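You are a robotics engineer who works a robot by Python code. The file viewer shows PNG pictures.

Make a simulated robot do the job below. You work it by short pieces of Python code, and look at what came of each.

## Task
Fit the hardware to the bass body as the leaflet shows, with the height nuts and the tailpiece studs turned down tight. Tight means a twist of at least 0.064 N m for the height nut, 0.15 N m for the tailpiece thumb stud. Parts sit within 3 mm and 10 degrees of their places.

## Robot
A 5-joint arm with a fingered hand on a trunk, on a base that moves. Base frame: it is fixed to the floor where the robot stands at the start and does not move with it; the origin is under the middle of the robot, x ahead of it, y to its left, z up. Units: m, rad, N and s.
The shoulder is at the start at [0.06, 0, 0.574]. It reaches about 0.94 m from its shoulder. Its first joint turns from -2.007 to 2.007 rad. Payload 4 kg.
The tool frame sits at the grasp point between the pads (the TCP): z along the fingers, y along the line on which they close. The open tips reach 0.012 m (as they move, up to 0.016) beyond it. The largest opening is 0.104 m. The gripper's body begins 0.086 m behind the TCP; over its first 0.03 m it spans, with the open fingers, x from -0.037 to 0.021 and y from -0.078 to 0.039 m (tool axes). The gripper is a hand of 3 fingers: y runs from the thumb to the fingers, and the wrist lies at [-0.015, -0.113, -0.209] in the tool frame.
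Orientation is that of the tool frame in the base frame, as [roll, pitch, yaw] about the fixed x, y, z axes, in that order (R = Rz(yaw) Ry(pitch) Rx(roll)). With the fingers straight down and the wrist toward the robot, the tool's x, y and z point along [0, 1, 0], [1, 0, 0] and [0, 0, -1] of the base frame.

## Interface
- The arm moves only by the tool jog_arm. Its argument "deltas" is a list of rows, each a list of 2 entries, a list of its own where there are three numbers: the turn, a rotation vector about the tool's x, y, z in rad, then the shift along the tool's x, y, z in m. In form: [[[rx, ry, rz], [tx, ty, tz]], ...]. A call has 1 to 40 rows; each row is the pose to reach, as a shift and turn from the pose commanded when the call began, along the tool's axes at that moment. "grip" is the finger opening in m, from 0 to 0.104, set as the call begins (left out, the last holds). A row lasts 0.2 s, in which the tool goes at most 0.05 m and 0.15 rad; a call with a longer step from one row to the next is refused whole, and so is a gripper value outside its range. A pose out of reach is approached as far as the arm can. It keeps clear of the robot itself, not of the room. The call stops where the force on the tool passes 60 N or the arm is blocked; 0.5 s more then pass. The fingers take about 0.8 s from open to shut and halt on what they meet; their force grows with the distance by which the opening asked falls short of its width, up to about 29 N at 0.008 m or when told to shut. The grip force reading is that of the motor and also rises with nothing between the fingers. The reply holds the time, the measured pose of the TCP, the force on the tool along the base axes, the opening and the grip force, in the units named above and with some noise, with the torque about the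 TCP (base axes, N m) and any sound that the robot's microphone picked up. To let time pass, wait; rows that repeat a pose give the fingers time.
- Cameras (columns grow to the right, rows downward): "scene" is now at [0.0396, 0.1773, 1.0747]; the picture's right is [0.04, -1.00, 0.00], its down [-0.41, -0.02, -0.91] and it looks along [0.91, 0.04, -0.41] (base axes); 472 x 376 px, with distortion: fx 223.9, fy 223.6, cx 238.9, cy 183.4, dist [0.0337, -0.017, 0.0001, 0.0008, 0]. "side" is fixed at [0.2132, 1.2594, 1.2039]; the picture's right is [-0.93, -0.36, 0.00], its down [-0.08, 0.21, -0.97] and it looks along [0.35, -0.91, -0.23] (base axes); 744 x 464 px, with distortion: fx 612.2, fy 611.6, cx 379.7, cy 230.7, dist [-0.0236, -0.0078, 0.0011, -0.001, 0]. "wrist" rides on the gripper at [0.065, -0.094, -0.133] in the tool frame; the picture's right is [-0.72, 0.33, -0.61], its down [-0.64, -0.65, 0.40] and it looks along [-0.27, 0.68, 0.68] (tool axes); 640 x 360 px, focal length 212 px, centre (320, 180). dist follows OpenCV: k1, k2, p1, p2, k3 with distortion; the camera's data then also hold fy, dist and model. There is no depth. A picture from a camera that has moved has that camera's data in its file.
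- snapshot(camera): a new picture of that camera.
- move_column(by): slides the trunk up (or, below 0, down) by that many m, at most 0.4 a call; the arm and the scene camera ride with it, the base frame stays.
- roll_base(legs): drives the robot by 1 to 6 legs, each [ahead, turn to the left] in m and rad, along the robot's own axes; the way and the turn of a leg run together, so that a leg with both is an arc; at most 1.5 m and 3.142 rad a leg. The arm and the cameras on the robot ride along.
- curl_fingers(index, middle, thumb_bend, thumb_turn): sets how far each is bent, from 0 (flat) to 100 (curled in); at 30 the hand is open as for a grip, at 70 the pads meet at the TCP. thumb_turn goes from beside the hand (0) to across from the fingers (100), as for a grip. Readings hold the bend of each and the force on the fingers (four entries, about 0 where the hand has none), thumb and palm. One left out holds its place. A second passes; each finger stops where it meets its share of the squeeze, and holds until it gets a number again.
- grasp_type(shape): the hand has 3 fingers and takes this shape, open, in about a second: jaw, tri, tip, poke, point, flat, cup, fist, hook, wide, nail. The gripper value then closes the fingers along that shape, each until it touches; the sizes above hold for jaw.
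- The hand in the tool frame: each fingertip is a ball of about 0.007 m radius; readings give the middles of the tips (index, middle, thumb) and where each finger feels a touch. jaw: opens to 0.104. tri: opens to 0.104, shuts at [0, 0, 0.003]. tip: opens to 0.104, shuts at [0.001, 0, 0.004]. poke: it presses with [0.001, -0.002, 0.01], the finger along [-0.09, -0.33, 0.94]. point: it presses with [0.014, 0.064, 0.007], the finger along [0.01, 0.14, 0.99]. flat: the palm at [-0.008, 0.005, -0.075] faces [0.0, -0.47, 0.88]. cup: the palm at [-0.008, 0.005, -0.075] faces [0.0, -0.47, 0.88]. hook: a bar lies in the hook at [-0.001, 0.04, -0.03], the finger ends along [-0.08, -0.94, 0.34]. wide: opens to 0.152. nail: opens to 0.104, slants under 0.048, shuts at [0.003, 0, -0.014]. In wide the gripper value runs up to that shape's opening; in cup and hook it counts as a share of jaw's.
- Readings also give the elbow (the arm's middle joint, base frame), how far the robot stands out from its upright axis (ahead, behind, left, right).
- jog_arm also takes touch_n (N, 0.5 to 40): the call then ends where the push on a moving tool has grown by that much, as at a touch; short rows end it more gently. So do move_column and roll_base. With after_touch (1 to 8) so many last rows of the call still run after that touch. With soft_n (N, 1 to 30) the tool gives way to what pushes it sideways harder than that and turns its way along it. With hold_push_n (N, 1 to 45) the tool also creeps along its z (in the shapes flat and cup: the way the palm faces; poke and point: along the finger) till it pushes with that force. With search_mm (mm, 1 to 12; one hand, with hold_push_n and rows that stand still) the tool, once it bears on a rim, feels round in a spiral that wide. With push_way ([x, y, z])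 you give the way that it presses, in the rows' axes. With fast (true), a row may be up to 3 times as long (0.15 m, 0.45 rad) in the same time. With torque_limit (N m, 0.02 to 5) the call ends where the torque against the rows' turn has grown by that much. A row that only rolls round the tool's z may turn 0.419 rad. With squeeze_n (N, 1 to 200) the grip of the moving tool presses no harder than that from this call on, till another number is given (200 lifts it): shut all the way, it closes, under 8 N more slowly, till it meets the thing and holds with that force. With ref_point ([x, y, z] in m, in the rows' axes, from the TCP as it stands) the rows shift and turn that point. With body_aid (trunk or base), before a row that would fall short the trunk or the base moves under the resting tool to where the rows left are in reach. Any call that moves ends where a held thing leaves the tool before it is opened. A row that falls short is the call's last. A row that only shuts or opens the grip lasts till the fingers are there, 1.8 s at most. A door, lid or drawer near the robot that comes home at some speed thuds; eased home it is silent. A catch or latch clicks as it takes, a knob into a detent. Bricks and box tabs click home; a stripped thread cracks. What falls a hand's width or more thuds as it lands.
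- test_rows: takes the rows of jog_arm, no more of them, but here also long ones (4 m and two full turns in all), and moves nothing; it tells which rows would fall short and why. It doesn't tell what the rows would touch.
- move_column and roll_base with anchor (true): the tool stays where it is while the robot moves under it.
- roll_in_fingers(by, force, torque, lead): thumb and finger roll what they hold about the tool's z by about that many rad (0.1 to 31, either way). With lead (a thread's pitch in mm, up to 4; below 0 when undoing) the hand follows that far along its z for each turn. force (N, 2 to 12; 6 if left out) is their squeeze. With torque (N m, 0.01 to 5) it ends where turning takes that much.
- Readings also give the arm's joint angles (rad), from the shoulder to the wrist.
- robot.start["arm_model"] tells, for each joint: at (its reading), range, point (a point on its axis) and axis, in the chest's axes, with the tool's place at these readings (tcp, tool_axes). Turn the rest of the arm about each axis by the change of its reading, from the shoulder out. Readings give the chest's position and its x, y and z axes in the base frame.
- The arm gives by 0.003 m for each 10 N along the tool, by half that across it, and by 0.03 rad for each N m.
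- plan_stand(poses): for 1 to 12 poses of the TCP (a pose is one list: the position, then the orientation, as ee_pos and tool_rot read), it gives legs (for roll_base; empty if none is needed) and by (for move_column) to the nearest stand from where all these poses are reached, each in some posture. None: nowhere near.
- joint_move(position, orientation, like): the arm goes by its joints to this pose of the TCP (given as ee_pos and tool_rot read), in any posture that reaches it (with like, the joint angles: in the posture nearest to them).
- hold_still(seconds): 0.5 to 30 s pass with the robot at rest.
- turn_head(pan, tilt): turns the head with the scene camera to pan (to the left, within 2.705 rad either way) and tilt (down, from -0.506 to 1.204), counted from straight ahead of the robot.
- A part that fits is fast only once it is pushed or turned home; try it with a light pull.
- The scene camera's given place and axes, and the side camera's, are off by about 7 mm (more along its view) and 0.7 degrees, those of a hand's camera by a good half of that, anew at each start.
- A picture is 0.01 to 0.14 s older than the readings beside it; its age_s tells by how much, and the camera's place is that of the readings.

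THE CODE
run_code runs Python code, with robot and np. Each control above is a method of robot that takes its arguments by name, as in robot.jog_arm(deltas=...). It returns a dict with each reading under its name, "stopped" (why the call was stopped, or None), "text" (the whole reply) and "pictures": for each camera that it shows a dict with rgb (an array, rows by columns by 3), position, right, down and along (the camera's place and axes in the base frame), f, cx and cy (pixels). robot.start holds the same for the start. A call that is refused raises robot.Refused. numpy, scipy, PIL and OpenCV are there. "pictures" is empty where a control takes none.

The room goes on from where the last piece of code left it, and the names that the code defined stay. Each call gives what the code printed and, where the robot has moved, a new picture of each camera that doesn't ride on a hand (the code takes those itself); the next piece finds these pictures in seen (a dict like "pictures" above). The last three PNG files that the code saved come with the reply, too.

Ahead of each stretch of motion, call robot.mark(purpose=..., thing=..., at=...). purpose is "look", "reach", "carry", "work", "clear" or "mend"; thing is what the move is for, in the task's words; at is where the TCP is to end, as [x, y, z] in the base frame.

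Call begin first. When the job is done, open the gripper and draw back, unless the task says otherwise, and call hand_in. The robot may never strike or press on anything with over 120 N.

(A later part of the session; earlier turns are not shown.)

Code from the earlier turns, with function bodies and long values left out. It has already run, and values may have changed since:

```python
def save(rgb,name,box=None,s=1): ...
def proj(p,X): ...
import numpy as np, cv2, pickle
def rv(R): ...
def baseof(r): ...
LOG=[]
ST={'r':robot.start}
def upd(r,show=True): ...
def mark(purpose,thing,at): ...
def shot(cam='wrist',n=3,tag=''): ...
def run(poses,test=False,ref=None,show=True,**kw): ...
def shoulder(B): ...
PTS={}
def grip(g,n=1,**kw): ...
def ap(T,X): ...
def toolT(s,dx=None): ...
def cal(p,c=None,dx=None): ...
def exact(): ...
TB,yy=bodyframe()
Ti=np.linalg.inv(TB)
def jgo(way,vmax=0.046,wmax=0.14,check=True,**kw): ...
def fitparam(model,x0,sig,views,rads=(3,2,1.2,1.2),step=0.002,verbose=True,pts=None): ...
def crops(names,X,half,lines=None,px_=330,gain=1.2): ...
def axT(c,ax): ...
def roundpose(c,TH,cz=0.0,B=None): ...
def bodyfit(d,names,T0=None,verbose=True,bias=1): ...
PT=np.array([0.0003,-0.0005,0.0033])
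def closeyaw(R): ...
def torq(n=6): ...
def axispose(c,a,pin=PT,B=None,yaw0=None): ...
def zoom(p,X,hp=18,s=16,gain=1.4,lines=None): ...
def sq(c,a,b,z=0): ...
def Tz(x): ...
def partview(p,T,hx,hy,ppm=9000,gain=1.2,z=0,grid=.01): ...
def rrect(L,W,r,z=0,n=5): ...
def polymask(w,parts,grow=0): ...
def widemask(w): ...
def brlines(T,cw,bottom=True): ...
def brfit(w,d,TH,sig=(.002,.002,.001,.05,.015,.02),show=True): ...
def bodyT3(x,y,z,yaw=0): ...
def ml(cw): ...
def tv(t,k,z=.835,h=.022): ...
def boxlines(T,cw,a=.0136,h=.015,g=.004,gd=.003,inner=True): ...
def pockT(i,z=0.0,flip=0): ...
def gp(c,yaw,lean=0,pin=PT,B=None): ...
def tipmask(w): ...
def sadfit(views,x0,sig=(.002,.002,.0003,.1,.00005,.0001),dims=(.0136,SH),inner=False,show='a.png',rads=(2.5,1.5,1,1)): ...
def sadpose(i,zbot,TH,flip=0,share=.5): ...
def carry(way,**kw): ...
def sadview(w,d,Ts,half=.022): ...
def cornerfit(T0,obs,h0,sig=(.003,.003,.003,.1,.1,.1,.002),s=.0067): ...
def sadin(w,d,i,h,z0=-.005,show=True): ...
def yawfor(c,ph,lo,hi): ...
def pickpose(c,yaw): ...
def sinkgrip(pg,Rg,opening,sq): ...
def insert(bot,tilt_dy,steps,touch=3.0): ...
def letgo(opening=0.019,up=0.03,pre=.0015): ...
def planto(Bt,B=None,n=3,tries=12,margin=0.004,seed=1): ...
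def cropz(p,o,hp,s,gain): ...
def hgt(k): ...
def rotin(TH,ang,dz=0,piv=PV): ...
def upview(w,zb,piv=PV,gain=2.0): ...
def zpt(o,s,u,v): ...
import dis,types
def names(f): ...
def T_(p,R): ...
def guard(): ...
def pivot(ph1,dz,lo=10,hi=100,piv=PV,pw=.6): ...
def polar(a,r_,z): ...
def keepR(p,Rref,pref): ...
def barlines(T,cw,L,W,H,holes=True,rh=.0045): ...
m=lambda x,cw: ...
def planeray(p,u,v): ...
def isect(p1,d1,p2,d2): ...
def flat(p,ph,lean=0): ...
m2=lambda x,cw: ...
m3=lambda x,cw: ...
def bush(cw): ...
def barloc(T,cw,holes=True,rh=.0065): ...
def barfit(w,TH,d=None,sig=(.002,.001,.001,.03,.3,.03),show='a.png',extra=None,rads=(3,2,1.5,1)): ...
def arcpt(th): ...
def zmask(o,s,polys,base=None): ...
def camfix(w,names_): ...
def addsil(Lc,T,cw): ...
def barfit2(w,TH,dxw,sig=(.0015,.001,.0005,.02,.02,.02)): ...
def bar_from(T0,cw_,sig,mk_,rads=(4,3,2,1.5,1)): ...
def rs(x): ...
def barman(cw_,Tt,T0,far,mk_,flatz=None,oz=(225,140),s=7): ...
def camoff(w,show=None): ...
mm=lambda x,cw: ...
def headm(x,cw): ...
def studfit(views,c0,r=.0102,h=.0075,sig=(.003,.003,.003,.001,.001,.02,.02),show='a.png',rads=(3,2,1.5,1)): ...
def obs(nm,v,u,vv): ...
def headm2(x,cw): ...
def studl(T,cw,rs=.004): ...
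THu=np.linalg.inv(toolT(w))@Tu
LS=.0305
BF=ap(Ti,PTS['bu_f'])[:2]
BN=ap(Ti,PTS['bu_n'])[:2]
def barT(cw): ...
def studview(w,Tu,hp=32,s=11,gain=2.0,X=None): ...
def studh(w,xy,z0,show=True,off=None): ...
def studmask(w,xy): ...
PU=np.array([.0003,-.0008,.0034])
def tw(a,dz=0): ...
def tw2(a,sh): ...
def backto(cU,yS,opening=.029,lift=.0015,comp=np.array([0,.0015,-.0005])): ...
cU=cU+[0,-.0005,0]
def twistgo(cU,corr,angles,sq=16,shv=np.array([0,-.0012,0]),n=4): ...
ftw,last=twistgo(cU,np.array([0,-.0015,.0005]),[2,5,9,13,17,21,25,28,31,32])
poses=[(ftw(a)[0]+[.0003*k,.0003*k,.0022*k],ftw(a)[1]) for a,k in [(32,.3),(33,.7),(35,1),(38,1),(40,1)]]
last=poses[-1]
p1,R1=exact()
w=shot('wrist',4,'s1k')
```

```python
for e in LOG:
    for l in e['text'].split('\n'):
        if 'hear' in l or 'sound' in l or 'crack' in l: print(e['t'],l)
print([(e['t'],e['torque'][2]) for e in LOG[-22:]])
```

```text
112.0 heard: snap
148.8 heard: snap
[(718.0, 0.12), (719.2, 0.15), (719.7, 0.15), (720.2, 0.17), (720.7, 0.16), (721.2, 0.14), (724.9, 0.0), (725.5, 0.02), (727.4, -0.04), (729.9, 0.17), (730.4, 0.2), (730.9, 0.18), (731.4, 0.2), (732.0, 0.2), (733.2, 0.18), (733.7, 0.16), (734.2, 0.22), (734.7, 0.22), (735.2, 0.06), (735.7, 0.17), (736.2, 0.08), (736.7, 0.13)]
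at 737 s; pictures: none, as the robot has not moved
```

```python
p0,R0=exact();mark('clear','tailpiece thumb stud',p0+[0,0,.03])
r=run([(p0+[0,0,z],R0) for z in [0,.0005,.004,.014,.026]],ref=(p0,R0),grip=.033,squeeze_n=5)
w=shot('wrist',3,'s1l')
B=baseof(ST['r']);s2=shoulder(B)
cS=np.array([.703,.1597,.8543-.0042])
hv=flat(cS+[-.008,.004,.034],0)
p0,R0=exact()
way=[flat(p0+[-.02,-.05,.03],0),flat(polar(25,.56,.945),0),flat(polar(-5,.50,.92),0),hv]
mark('reach','tailpiece thumb stud',cS)
r=jgo(way,grip=.032)
w2=shot('wrist',3,'s2a')
save(crops([w],ap(TB,[.02,.118,.015]),.06,None,px_=700,gain=1.4),'b.png')
save(crops([w2],cS,.04,lambda cw:headm2(np.r_[cS[:2],.8543,.010,.0095,0,0],cw),px_=800,gain=1.3),'a.png')
```

```text
t 739.7 F [-1.6, 0.3, -0.1] T [0.0, -0.01, 0.0] gap 0.0346 gf 0.0 ff [0.0, 0.1, 0.0, 0.0, 0.0] q [ 0.033  0.986  0.698  0.812 -0.044] B [0.1536 0.2903 0.9033 0.9711]
   err mm [-1.8704  1.746   1.8712] rot deg [ 0.1055  0.0208 -0.1375]
   path clear 0.007 min z 0.887
t 744.3 F [-0.2, -0.6, 0.3] T [-0.01, 0.01, 0.02] gap 0.0333 gf 0.1 ff [0.0, 0.0, 0.0, 0.0, 0.0] q [1.265 0.241 2.014 0.237 0.002] B [0.1536 0.2899 0.9033 0.9711]
   at [0.6926 0.164  0.8888] err mm [-2.7492  0.7414  1.396 ] deg [-0.0353 -0.1661 -0.1942]
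at 744 s; pictures: scene, side, b.png, a.png
```

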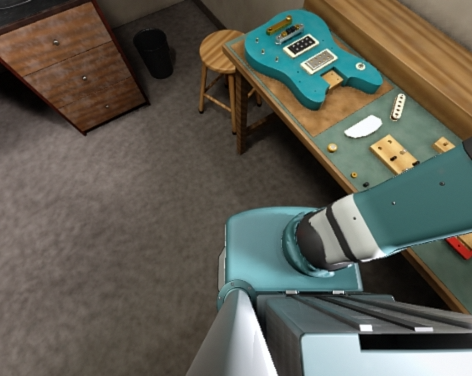

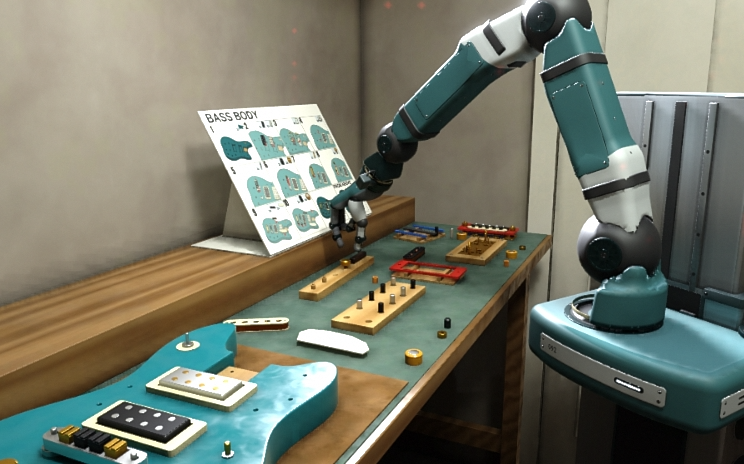

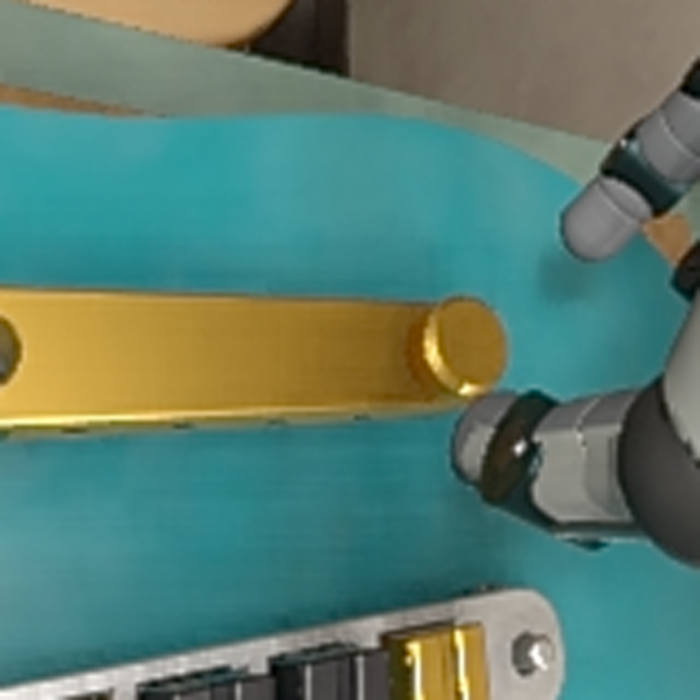

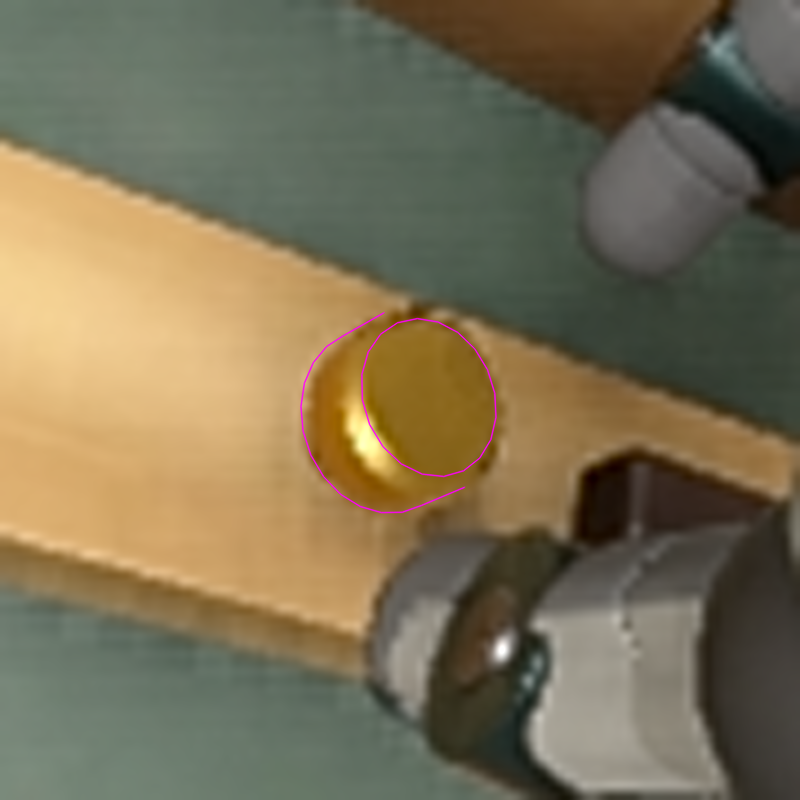

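```python
RS,HS=.010,.0095
cS=np.array([.7033,.1595,.8541-.0042])
pg,Rg=axispose(cS,np.array([0,0,1.]))
p0,R0=exact()
r=run([(p0+(pg+[.0008,-.0005,0]-p0)*[a_,a_,b_],Rg) for a_,b_ in [(.3,.12),(.75,.35),(1,.6),(1,.8),(1,.94),(1,1)]],ref=(p0,R0),grip=.030)
p1,R1=exact();print((p1+R1@PT-cS)*1e3)
assert np.linalg.norm(p1+R1@PT-cS)<.003
r=grip(0,n=3,squeeze_n=5)
w=shot('wrist',3,'s2c');p1,R1=exact();print((p1+R1@PT-cS)*1e3)
if r['finger_gap']>.012:
    mark('carry','tailpiece thumb stud',ap(TB,[-.042,.118,.025]))
    r=run([(p1+[0,0,z],R1) for z in [.002,.007,.014,.022,.030,.035]],ref=(p1,R1))
    w=shot('wrist',3,'s2d');d=shot('side',8,'s2dd');Tu=toolT(w)@THu
    a_,o_=zoom(w,Tu[:3,3]-[0,0,.014],hp=24,s=15,gain=1.5,lines=lambda cw:studl(Tu,cw))
    c_,o2_=zoom(d,Tu[:3,3]-[0,0,.014],hp=15,s=24,gain=1.5,lines=lambda cw:studl(Tu,cw))
    save(np.hstack([a_,c_]),'a.png')
```

```text
t 746.0 F [0.0, 0.6, -0.2] T [0.01, -0.02, 0.04] gap 0.0318 gf 0.1 ff [0.0, 0.0, 0.0, 0.0, 0.0] q [1.267 0.34  1.997 0.157 0.   ] B [0.1536 0.29   0.9033 0.9711]
   err mm [ 0.9386  0.4576 -2.3   ] rot deg [-0.0324 -0.0853 -0.1139]
[ 1.3903 -0.4695 -2.2638]
t 747.8 F [-0.6, -0.1, 0.7] T [0.02, 0.02, 0.04] gap 0.0179 gf 4.8 ff [4.0, 0.0, 0.1, 0.0, 4.1] q [1.267 0.339 1.997 0.157 0.   ] B [0.1535 0.29   0.9033 0.9711]
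   >> mean force: [0.06, -0.01, 0.07] | touch: [[0.0013, 0.0092, 0.0039], -, [0.0003, -0.0113, 0.0029]]
   tips [[-0.0003, 0.0134, 0.0041], [-0.0074, -0.0031, -0.0536], [0.0003, -0.017, 0.0026]] ff [4.0, 0.0, 0.1, 0.0, 4.1, 0.1]
[ 1.3776 -0.4881 -1.952 ]
t 749.4 F [-0.4, -0.2, 0.6] T [-0.02, -0.01, 0.02] gap 0.0179 gf 5.0 ff [3.9, 0.0, 0.0, 0.1, 4.0] q [1.267 0.276 1.965 0.253 0.   ] B [0.1535 0.29   0.9033 0.9711]
   >> touch: [[0.0002, 0.0096, 0.0045], -, [0.001, -0.0112, 0.0033]]
   err mm [ 0.9678 -0.8579  3.0508] rot deg [ 0.0175 -0.0313 -0.0345]
at 749 s; pictures: scene, side, a.png
```

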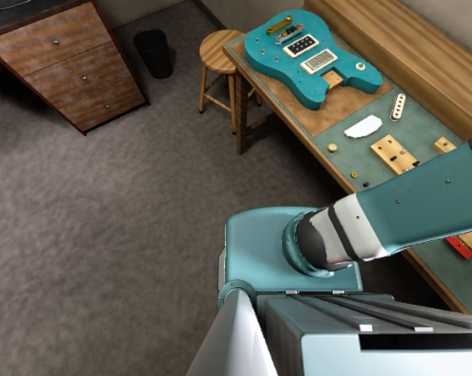

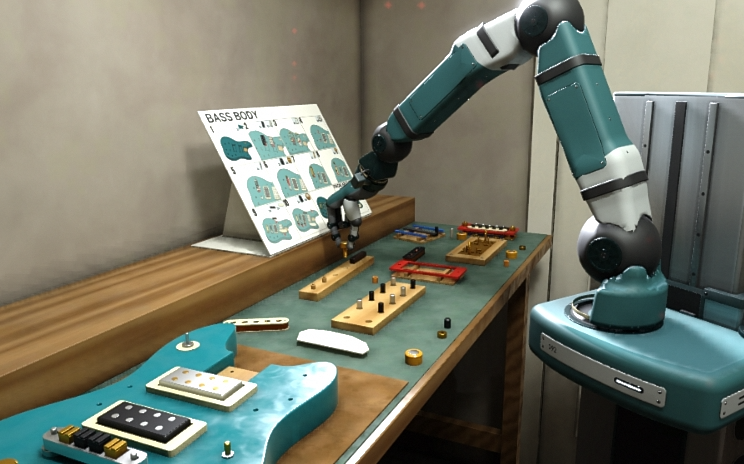

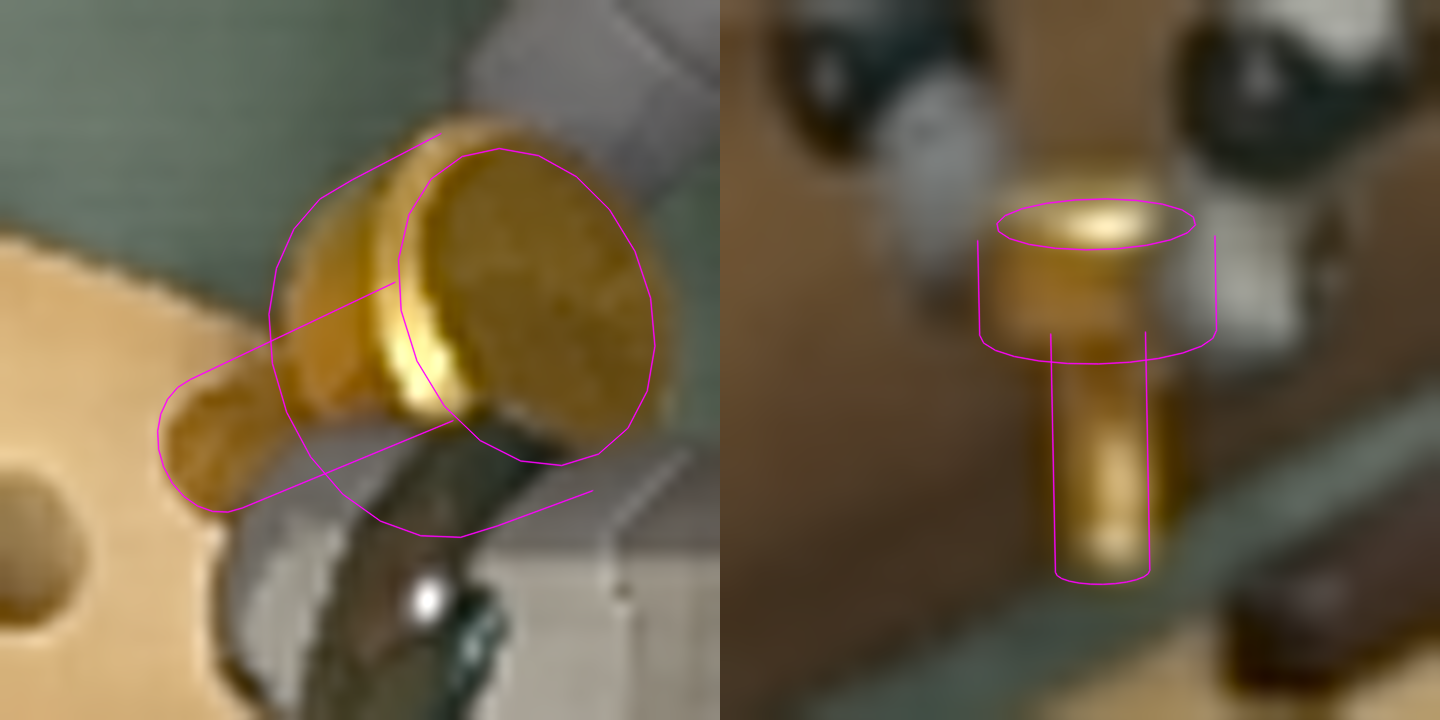

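```python
THu1=THu.copy()
top_=THu1[:3,3]+[0,-.0001,-.0018];tip_=ap(THu1,[0,0,-LS])+[0,-.0011,-.0018]
a_=(top_-tip_)/np.linalg.norm(top_-tip_);THu=axT(top_,a_);print(THu.round(4))
Tu=toolT(w)@THu
im1,_=zoom(w,Tu[:3,3]-[0,0,.014],hp=24,s=12,gain=1.5,lines=lambda cw:studl(Tu,cw))
ph_,Rh_=roundpose(ap(TB,[*BN,.057]),THu)
way=[flat(polar(-9,.50,.925),0),flat(polar(25,.56,.95),0),(ph_+[-.012,-.045,.024],keepR(ph_+[-.012,-.045,.024],Rh_,ph_)),(ph_,Rh_)]
mark('carry','tailpiece thumb stud',ph_-[0,0,.03])
r=jgo(way)
w=shot('wrist',3,'s2e');d=shot('side',6,'s2ed')
Tu=toolT(w)@THu;print((ap(Ti@Tu,[0,0,-LS])*1e3).round(1))
a_,o_=zoom(w,Tu[:3,3]-[0,0,.024],hp=32,s=9,gain=2.);b_,_=zoom(w,Tu[:3,3]-[0,0,.024],hp=32,s=9,gain=2.,lines=lambda cw:studl(Tu,cw)+barT(cw)+bush(cw))
save(np.hstack([im1,a_,b_]),'a.png')
OFF=fitparam(lambda x,cw:[l+x for l in barT(cw)],np.zeros(3),(.001,.001,.0006),[(cal(w),tipmask(w)|studmask(w,BF),1)],rads=(2,1.5,1),step=.001)
save(w['rgb'],'b.png',s=2)
```

```text
[[ 1.     -0.      0.0012  0.0001]
 [-0.      0.9995  0.0326 -0.0006]
 [-0.0012 -0.0326  0.9995 -0.0018]
 [ 0.      0.      0.      1.    ]]
   path clear -0.002 min z 0.887
t 754.5 F [1.1, 0.5, 0.4] T [0.01, -0.01, 0.0] gap 0.0179 gf 4.6 ff [3.9, 0.0, 0.0, 0.0, 3.9] q [-0.058  0.744  1.136  0.579  0.002] B [0.1535 0.2901 0.9033 0.9711]
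   >> touch: [[0.0005, 0.0086, 0.0036], -, [0.0, -0.0112, 0.0033]]
   at [0.5952 0.9434 0.9184] err mm [ 0.1938 -1.1662 -1.1904] deg [-0.1187  0.0559 -0.0896]
[-43.  114.8  86.2]
   n 156 med px 0.26 x [0.89 0.89 0.14] +- [0.27 0.13 0.46]
at 755 s; pictures: scene, side, a.png, b.png
```

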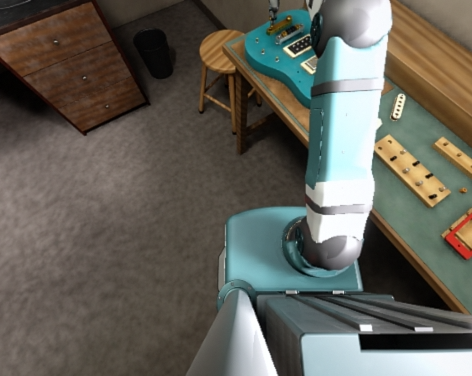

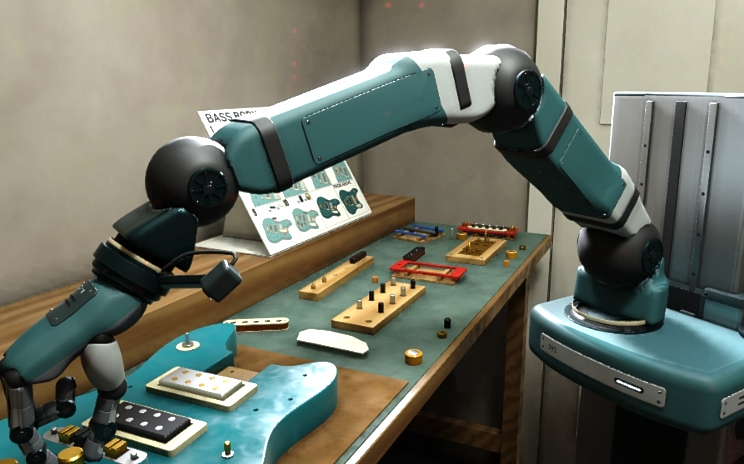

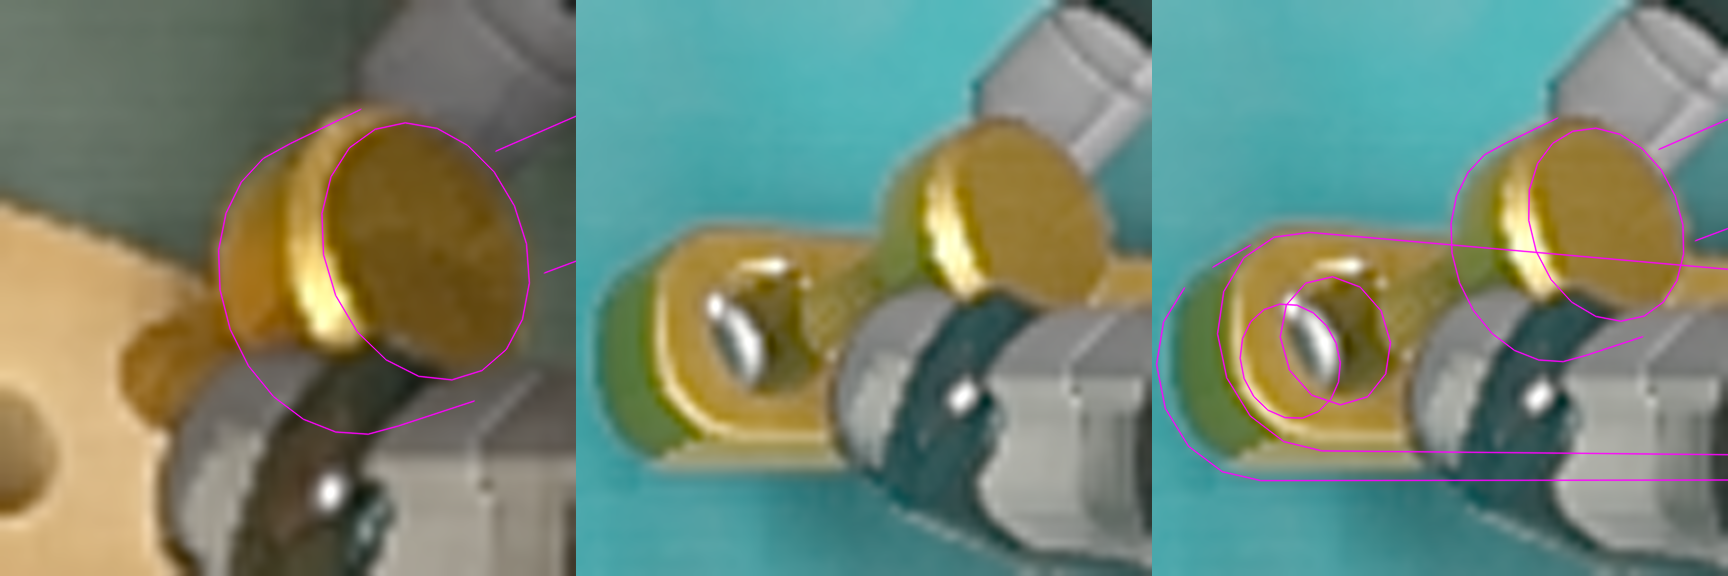

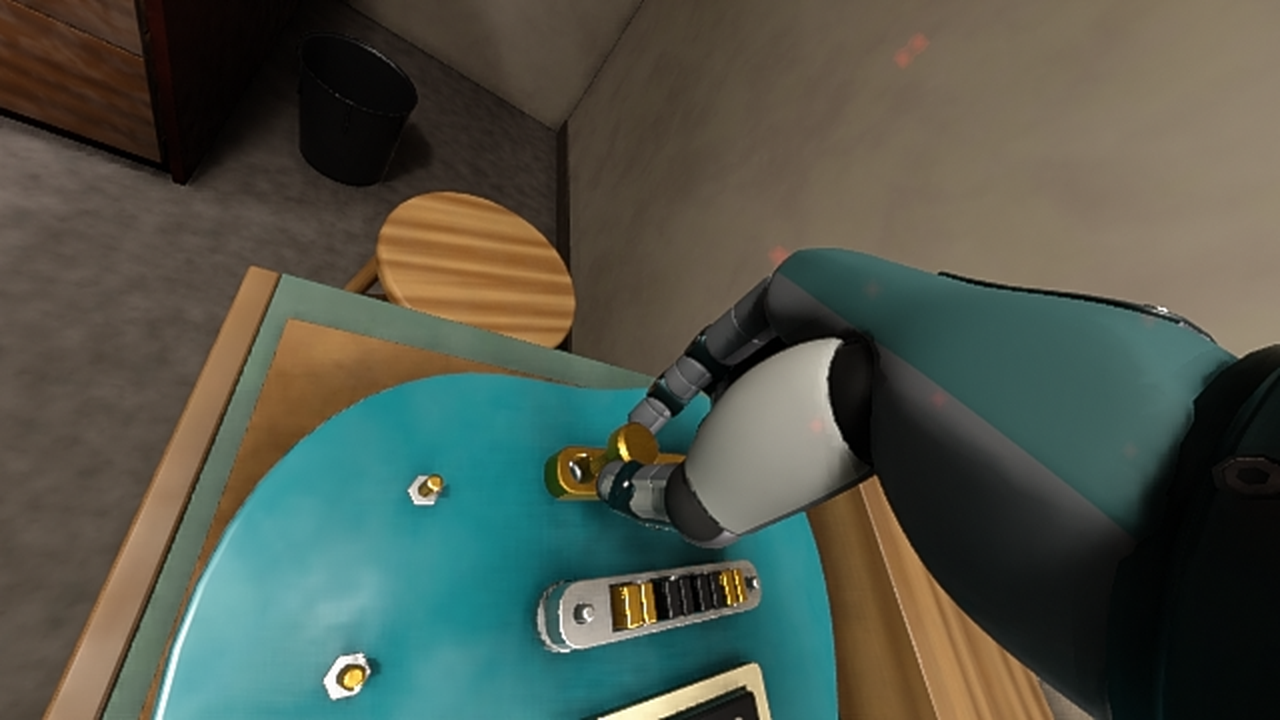

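```python
def frameZ(c,a):
    a=np.array(a,float);a/=np.linalg.norm(a);x=np.cross([0,1.,0],a);x/=np.linalg.norm(x);return T_(c,np.c_[x,np.cross(a,x),a])
THu=frameZ(top_,top_-tip_)
Tu=toolT(w)@THu;print(Tu[:3,2],(ap(Ti@Tu,[0,0,-LS])*1e3).round(1))
a_,o_=zoom(w,Tu[:3,3]-[0,0,.024],hp=32,s=11,gain=2.,lines=lambda cw:studl(Tu,cw)+[l+OFF for l in barT(cw)+bush(cw)])
OFF=OFF+[.0002,0,0]
p0,R0=exact()
pe,Re=roundpose(np.r_[(PTS['bu_n']+OFF)[:2],ap(TB,[*BN,0])[2]+OFF[2]],THu,cz=-LS)
z0=ap(Ti,ap(Tu,[0,0,-LS])-OFF)[2]
zs=[.021,.016,.011,.007,.004,.001,-.002,-.005,-.008]
poses=[(pe+[0,0,z]+(p0-pe-[0,0,z0])*max(0,1-(k+1)/2),Re) for k,z in enumerate(zs)]
print((poses[0][0]-p0)*1e3,np.degrees(rv(Re@R0.T)))
mark('carry','tailpiece thumb stud',poses[-1][0])
r=run(poses,ref=(p0,R0),touch_n=2.5)
w=shot('wrist',3,'s2f');Tu=toolT(w)@THu;print('tip',(ap(Ti,ap(Tu,[0,0,-LS])-OFF)*1e3).round(1),'top',(ap(Ti,Tu[:3,3]-OFF)*1e3).round(1))
studview(w,Tu);save(np.array(a_),'b.png')
```

```text
[-0.0016 -0.002   1.    ] [-41.9 116.6  25.3]
[ 0.4381  1.0281 -4.1704] [-0.1156  0.0935  0.0519]
t 756.7 F [-2.1, -1.3, -1.4] T [-0.01, 0.0, 0.0] gap 0.0174 gf 5.1 ff [2.8, 0.0, 0.1, 0.0, 5.2] q [-0.061  0.775  1.157  0.529  0.003] B [0.1534 0.2901 0.9032 0.971 ]
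   >> touch: [[0.0013, 0.0085, 0.0032], -, [-0.0009, -0.0122, 0.0032]] | stopped in row 8: the force on the tool changed by as much as was asked; the commanded pose now lies on the row's line, as far along as the tool got
   err mm [-0.4494  1.0678  7.0048] rot deg [ 0.1644 -0.0586  0.09  ]
tip [-43.  118.1  -1. ] top [-43.  118.   29.5]
at 757 s; pictures: scene, side, a.png, b.png
```

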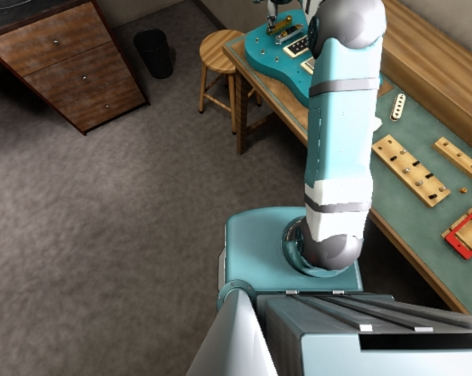

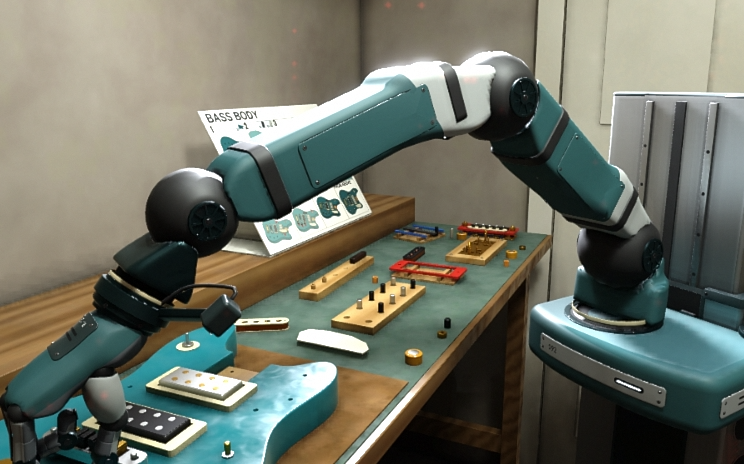

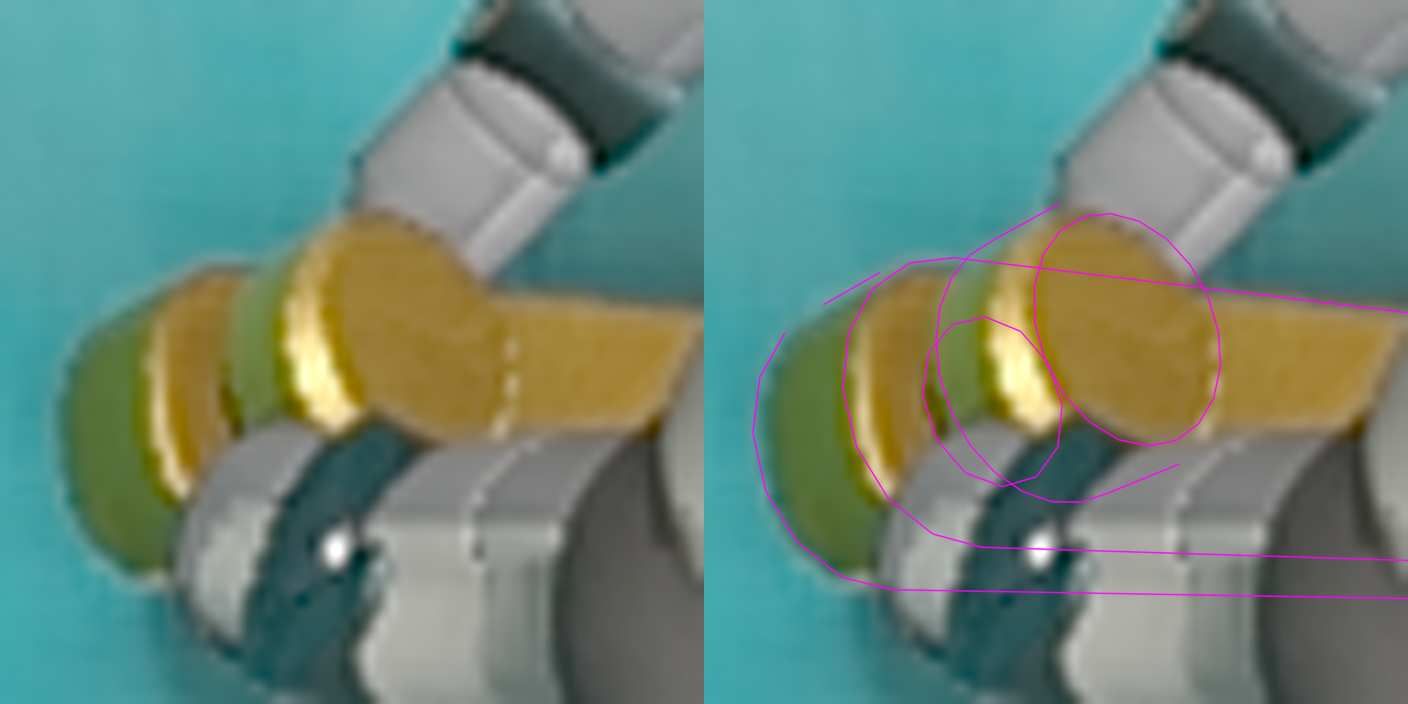

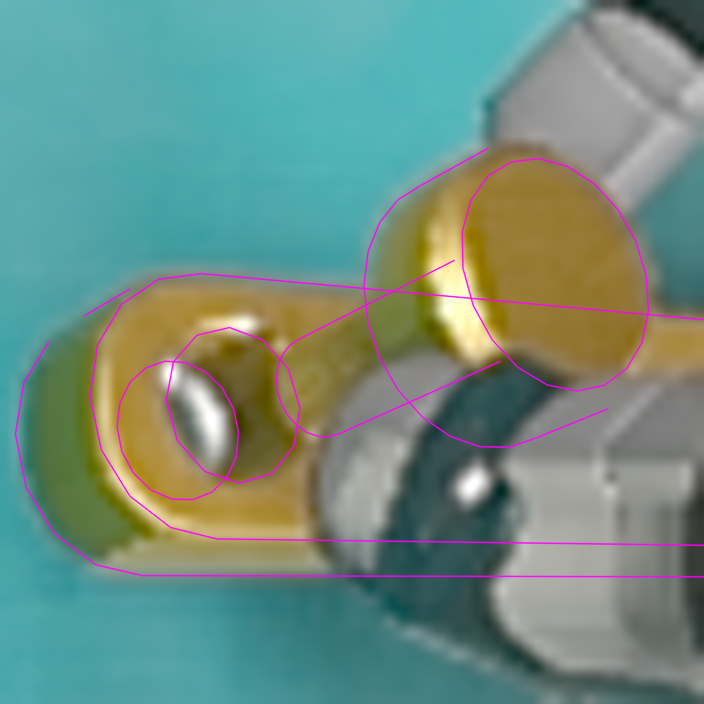

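```python
p0,R0=exact()
r=run([(p0+np.array(s_)*1e-3,R0) for s_ in [(-.6,-.5,-.6),(-.8,-.7,-1.6),(-.8,-.7,-2.2)]],ref=(p0,R0))
w=shot('wrist',3,'s2g');Tu=toolT(w)@THu;print('top',(ap(Ti,Tu[:3,3]-OFF)*1e3).round(1))
def studmask(w,xy):
    m_=np.zeros((360,640),np.uint8);t=np.linspace(0,6.28,16)
    for q_ in (BF,BN):
        P=np.vstack([ap(TB,np.c_[q_[0]+.012*np.cos(t),q_[1]+.012*np.sin(t),z+0*t]) for z in(.012,.029)])
        cv2.fillConvexPoly(m_,cv2.convexHull(np.round(proj(cal(w),P)).astype(np.int32)),1)
    return m_
studh(w,BN,.028,False)
mark('work','tailpiece thumb stud',exact()[0]-[0,0,.001])
if np.linalg.norm(r['contact_force'])<6:
    r=upd(robot.roll_in_fingers(by=12.5,force=6,lead=0.5));print(r['stopped'])
    w=shot('wrist',4,'s2h');studh(w,BN,.025)
```

```text
t 757.6 F [-0.4, -1.0, 0.0] T [-0.03, 0.0, -0.01] gap 0.0166 gf 5.4 ff [3.3, 0.0, 0.0, 0.0, 4.6] q [-0.061  0.773  1.162  0.524  0.003] B [0.1535 0.29   0.9032 0.9711]
   >> touch: [[0.0007, 0.0078, 0.0043], -, [0.0001, -0.0119, 0.0032]]
   err mm [0.9256 0.9499 2.2214] rot deg [ 0.0459 -0.0441  0.0153]
top [-43.4 117.5  29. ]
   off [1.  0.3 0. ] stud top 26.7 tips [array([-34.9, 131.5,  23.4]), array([-52.4, 104.9,  23.4])]
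t 795.5 F [0.2, 0.0, -0.3] T [0.03, 0.0, 0.01] gap 0.0223 gf 0.0 ff [0.0, 0.0, 0.0, 0.1, 0.0] q [-0.061  0.775  1.164  0.522  0.003] B [0.1534 0.2901 0.9033 0.9711]
   >> fingers rolled: 12.514 | strokes: 19
None
   off [ 0.9  0.3 -0.2] stud top 23.5 tips [array([-41.6, 135.9,  22.4]), array([-47.7,  99. ,  22.8])]
at 796 s; pictures: scene, side, a.png
```

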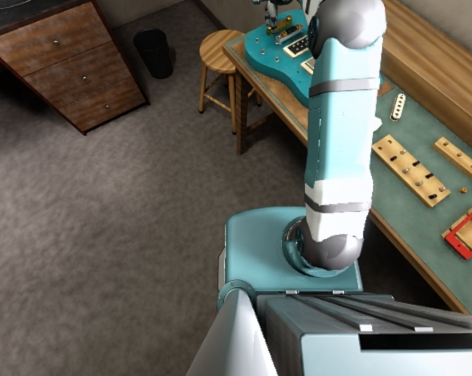

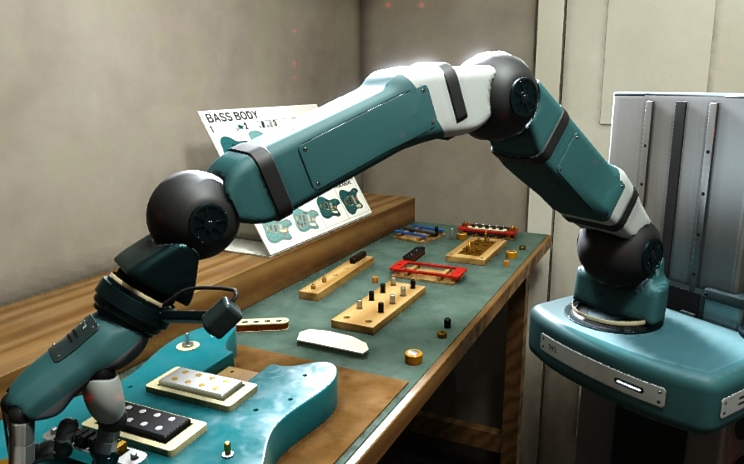

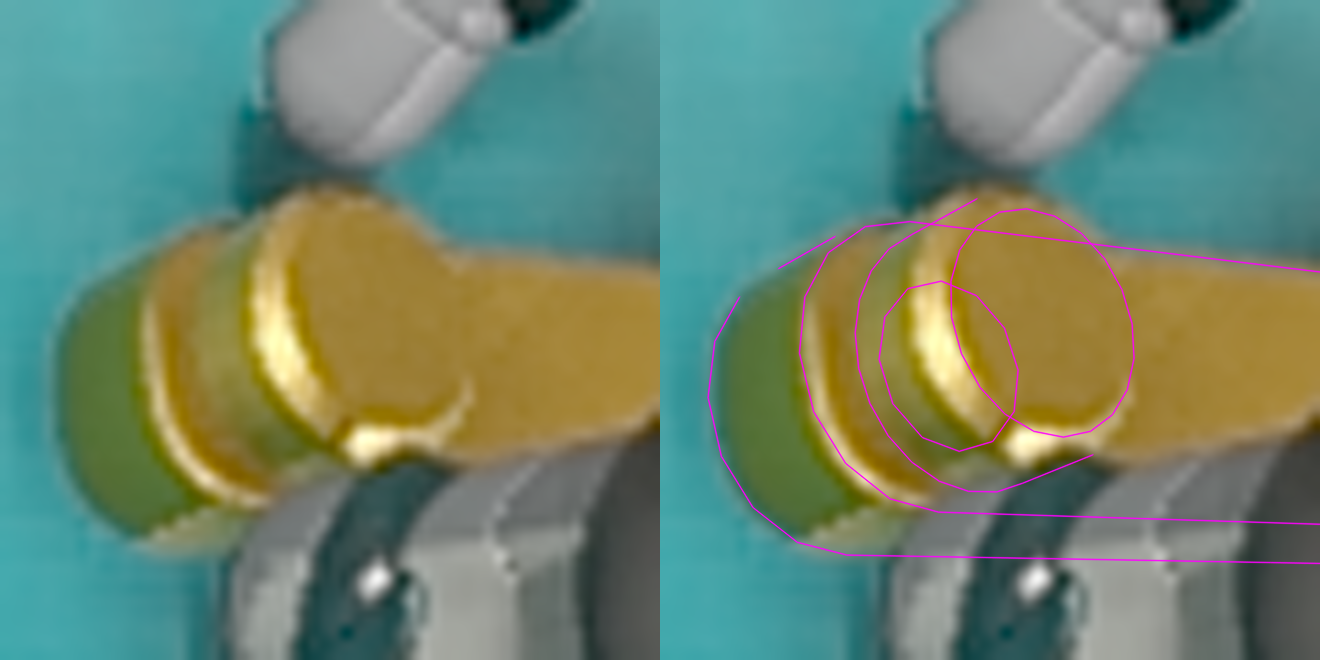

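```python
p0,R0=exact()
r=run([(p0-[0,0,.0013],R0)],ref=(p0,R0),show=False)
r=upd(robot.roll_in_fingers(by=7.5,force=8,lead=1.0));print(r['stopped'])
w=shot('wrist',4,'s2i');d=shot('side',6,'s2id');studh(w,BN,.022);Tn_=bodyfit(d,['tr_r','tr_l','pg_a','pg_b','pg_c'])
```

```text
t 814.7 F [1.1, 0.5, 0.0] T [-0.01, 0.03, 0.03] gap 0.0257 gf 0.1 ff [0.1, 0.1, 0.0, 0.0, 0.1] q [-0.061  0.777  1.166  0.518  0.003] B [0.1534 0.2901 0.9036 0.9711]
   >> mean force: [-0.43, -0.81, -0.01] | fingers rolled: 5.411 | strokes: 8 | stopped: it turns too hard, or the strokes slip, at about 0.14 N m
it turns too hard, or the strokes slip, at about 0.14 N m
   off [0.8 0.  0.2] stud top 22.5 tips [array([-33.8, 134.3,  20.9]), array([-54.8, 100.3,  20. ])]
body moved [ 0.05  0.03 -0.03] res {'tr_r': 0.32, 'tr_l': 3.81, 'pg_a': 0.06, 'pg_b': 0.11, 'pg_c': 0.14}
at 815 s; pictures: scene, side, a.png
```

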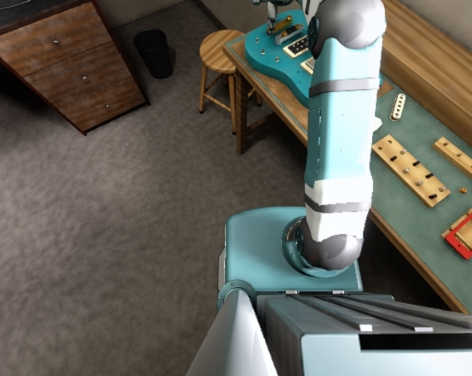

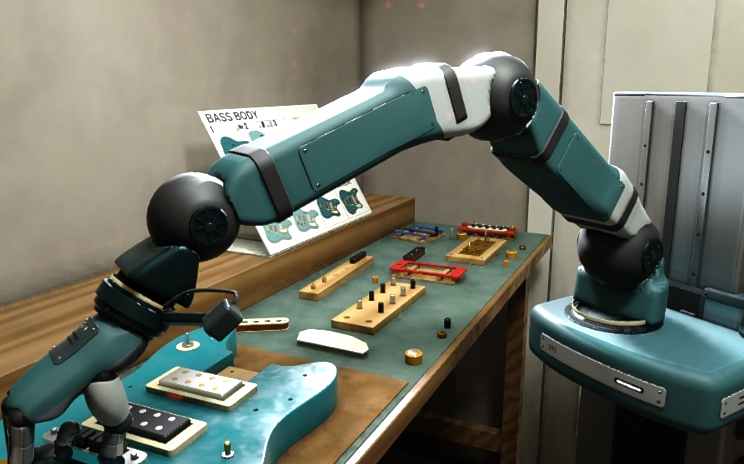

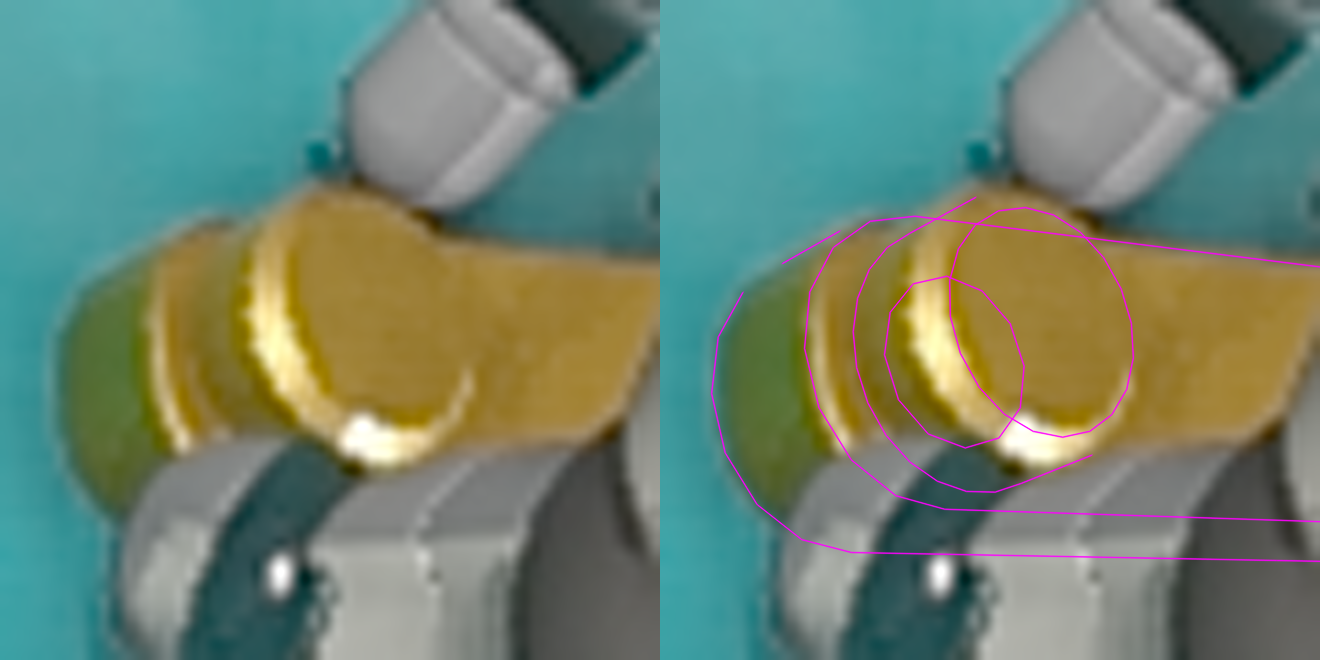

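```python
cU=np.r_[(PTS['bu_n']+[.0007,.0005,0])[:2],ap(TB,[*BN,.0195])[2]]
r=backto(cU,np.radians(95),comp=np.array([0,.0003,0]))
w=shot('wrist',4,'s2j');z_,off=studh(w,BN,.022)
```

```text
t 817.5 F [0.9, 0.4, -0.8] T [0.01, 0.0, -0.03] gap 0.0302 gf 0.1 ff [0.0, 0.0, 0.0, 0.0, 0.0] q [-0.106  0.695  1.386  0.208 -0.859] B [0.1534 0.2901 0.9033 0.9711]
   err mm [1.0325 0.2811 0.1549] rot deg [-0.2245  0.0863 -0.017 ]
   pinch off [ 0.3 -0.2 -0.3]
   off [1.1 0.4 1.1] stud top 22.6 tips [array([-45.1, 140.3,  17.4]), array([-39.1,  96.5,  18.8])]
at 817 s; pictures: scene, side, a.png
```

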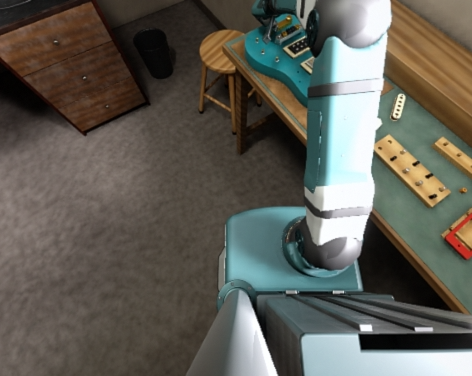

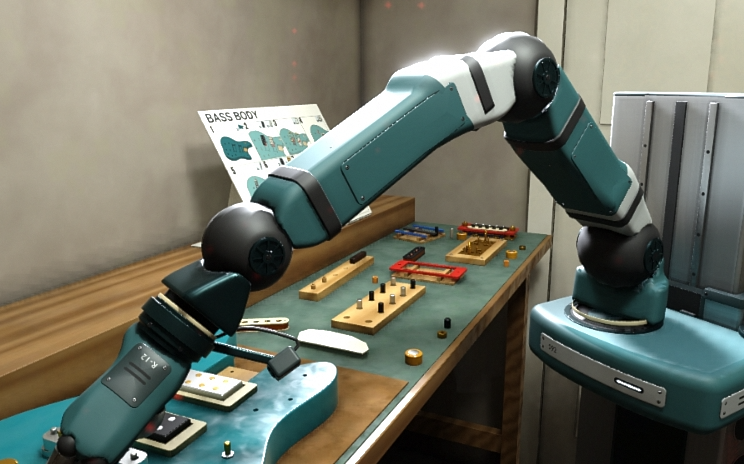

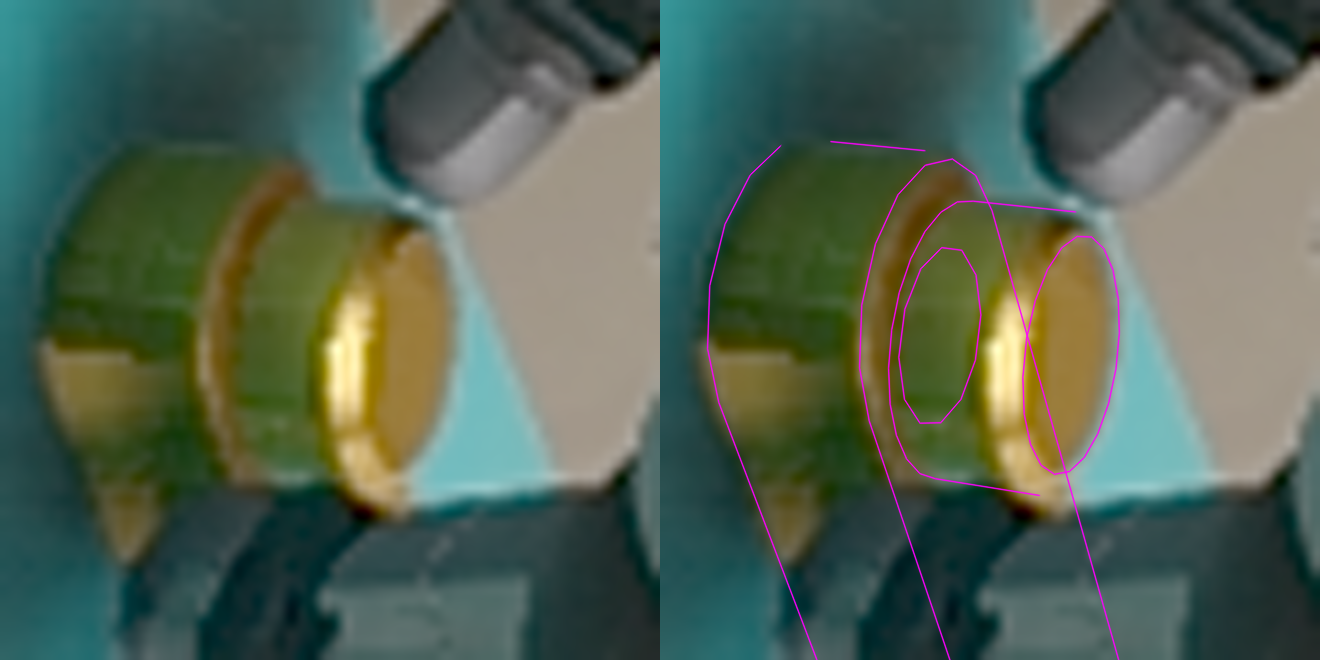

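```python
ftw,last=twistgo(cU,np.array([0,0,.0008]),[2,5,9,13,17,21,25,28,31,32],sq=17,shv=np.array([.0004,-.001,.0006]))
```

```text
t 819.8 F [1.4, -0.3, 0.4] T [0.01, -0.01, 0.01] gap 0.016 gf 15.1 ff [12.1, 0.0, 0.0, 0.0, 11.8] q [-0.106  0.696  1.386  0.209 -0.857] B [0.1535 0.2902 0.9032 0.9711]
   >> mean force: [0.68, 0.15, 0.18] | touch: [[0.0009, 0.0091, 0.003], -, [0.0006, -0.0101, 0.0014]]
   tips [[0.0011, 0.012, 0.0036], [-0.0098, -0.0032, -0.0554], [-0.0003, -0.0159, 0.0027]] ff [12.1, 0.0, 0.0, 0.0, 11.8, 0.0]
   pinch off [ 0.6 -0.3 -0.5] 94.92311658952893
t 822.3 F [1.5, 0.0, -1.6] T [0.04, -0.06, 0.16] gap 0.0161 gf 17.3 ff [16.1, 0.1, 0.0, 0.0, 16.6] q [-0.07   0.798  1.121  0.565 -0.166] B [0.1537 0.2904 0.9031 0.9711]
   >> touch: [[-0.0011, 0.0088, 0.005], -, [-0.0009, -0.0109, 0.0018]]
   err mm [-1.1005  2.0903 -0.0783] rot deg [ 0.3192 -0.3527  0.3122]
None
   torque [0.22 0.19 0.14 0.19] mean [ 0.07  -0.05   0.185] F [ 3.28 -0.75 -1.72] tips [[1.3, 12.1, 3.8], [-2.2, -16.3, 1.6]] ff [14.2, 0.1, 0.1, 0.0, 16.3, 0.0] [[0.0012, 0.0091, 0.0037], None, [-0.0005, -0.0111, 0.0023]]
    [-0.  -0.7 -0.3] 63.27750034358136
at 824 s; pictures: scene, side
```

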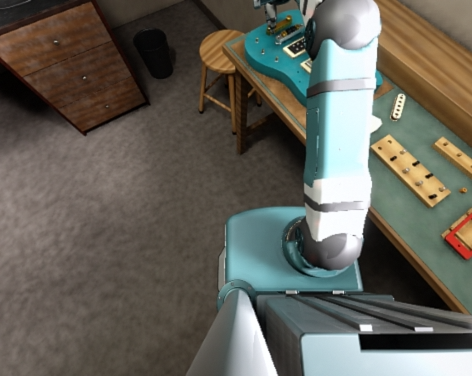

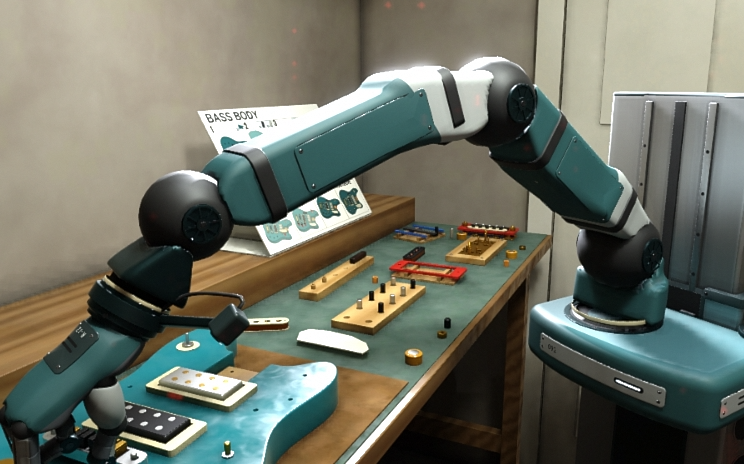

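```python
poses=[(ftw(a)[0]+np.array([.001,-.0002,-.0006])*k,ftw(a)[1]) for a,k in [(33.5,.4),(36,.8),(38,1)]]
r=run(poses,ref=last,squeeze_n=18.5);last=poses[-1]
torq(4);p1,R1=exact();print((p1+R1@PU-cU)*1e3,np.degrees(closeyaw(R1)))
print([l for e in LOG[-14:] for l in e['text'].split('\n') if 'hear' in l])
```

```text
t 825.3 F [2.0, -1.3, 1.6] T [0.09, -0.03, 0.28] gap 0.0143 gf 18.5 ff [16.1, 0.0, 0.0, 0.0, 16.2] q [-0.063  0.799  1.119  0.574 -0.044] B [0.1536 0.2899 0.9035 0.9711]
   >> touch: [[-0.0029, 0.0119, 0.0083], -, [0.0016, -0.0113, 0.0031]]
   err mm [-2.0637  1.756   1.1162] rot deg [ 0.2977 -0.3605  0.5057]
   torque [0.26 0.24 0.31 0.29] mean [ 0.088 -0.038  0.275] F [ 1.16 -2.24  0.18] tips [[-0.1, 12.7, 3.9], [1.9, -15.4, 3.2]] ff [16.5, 0.0, 0.0, 0.1, 17.3, 0.0] [[-0.0025, 0.0127, 0.0086], None, [0.0025, -0.011, 0.0014]]
[-0.6583 -0.0492 -0.0888] 57.359459978821356
[]
at 827 s; pictures: scene, side
```

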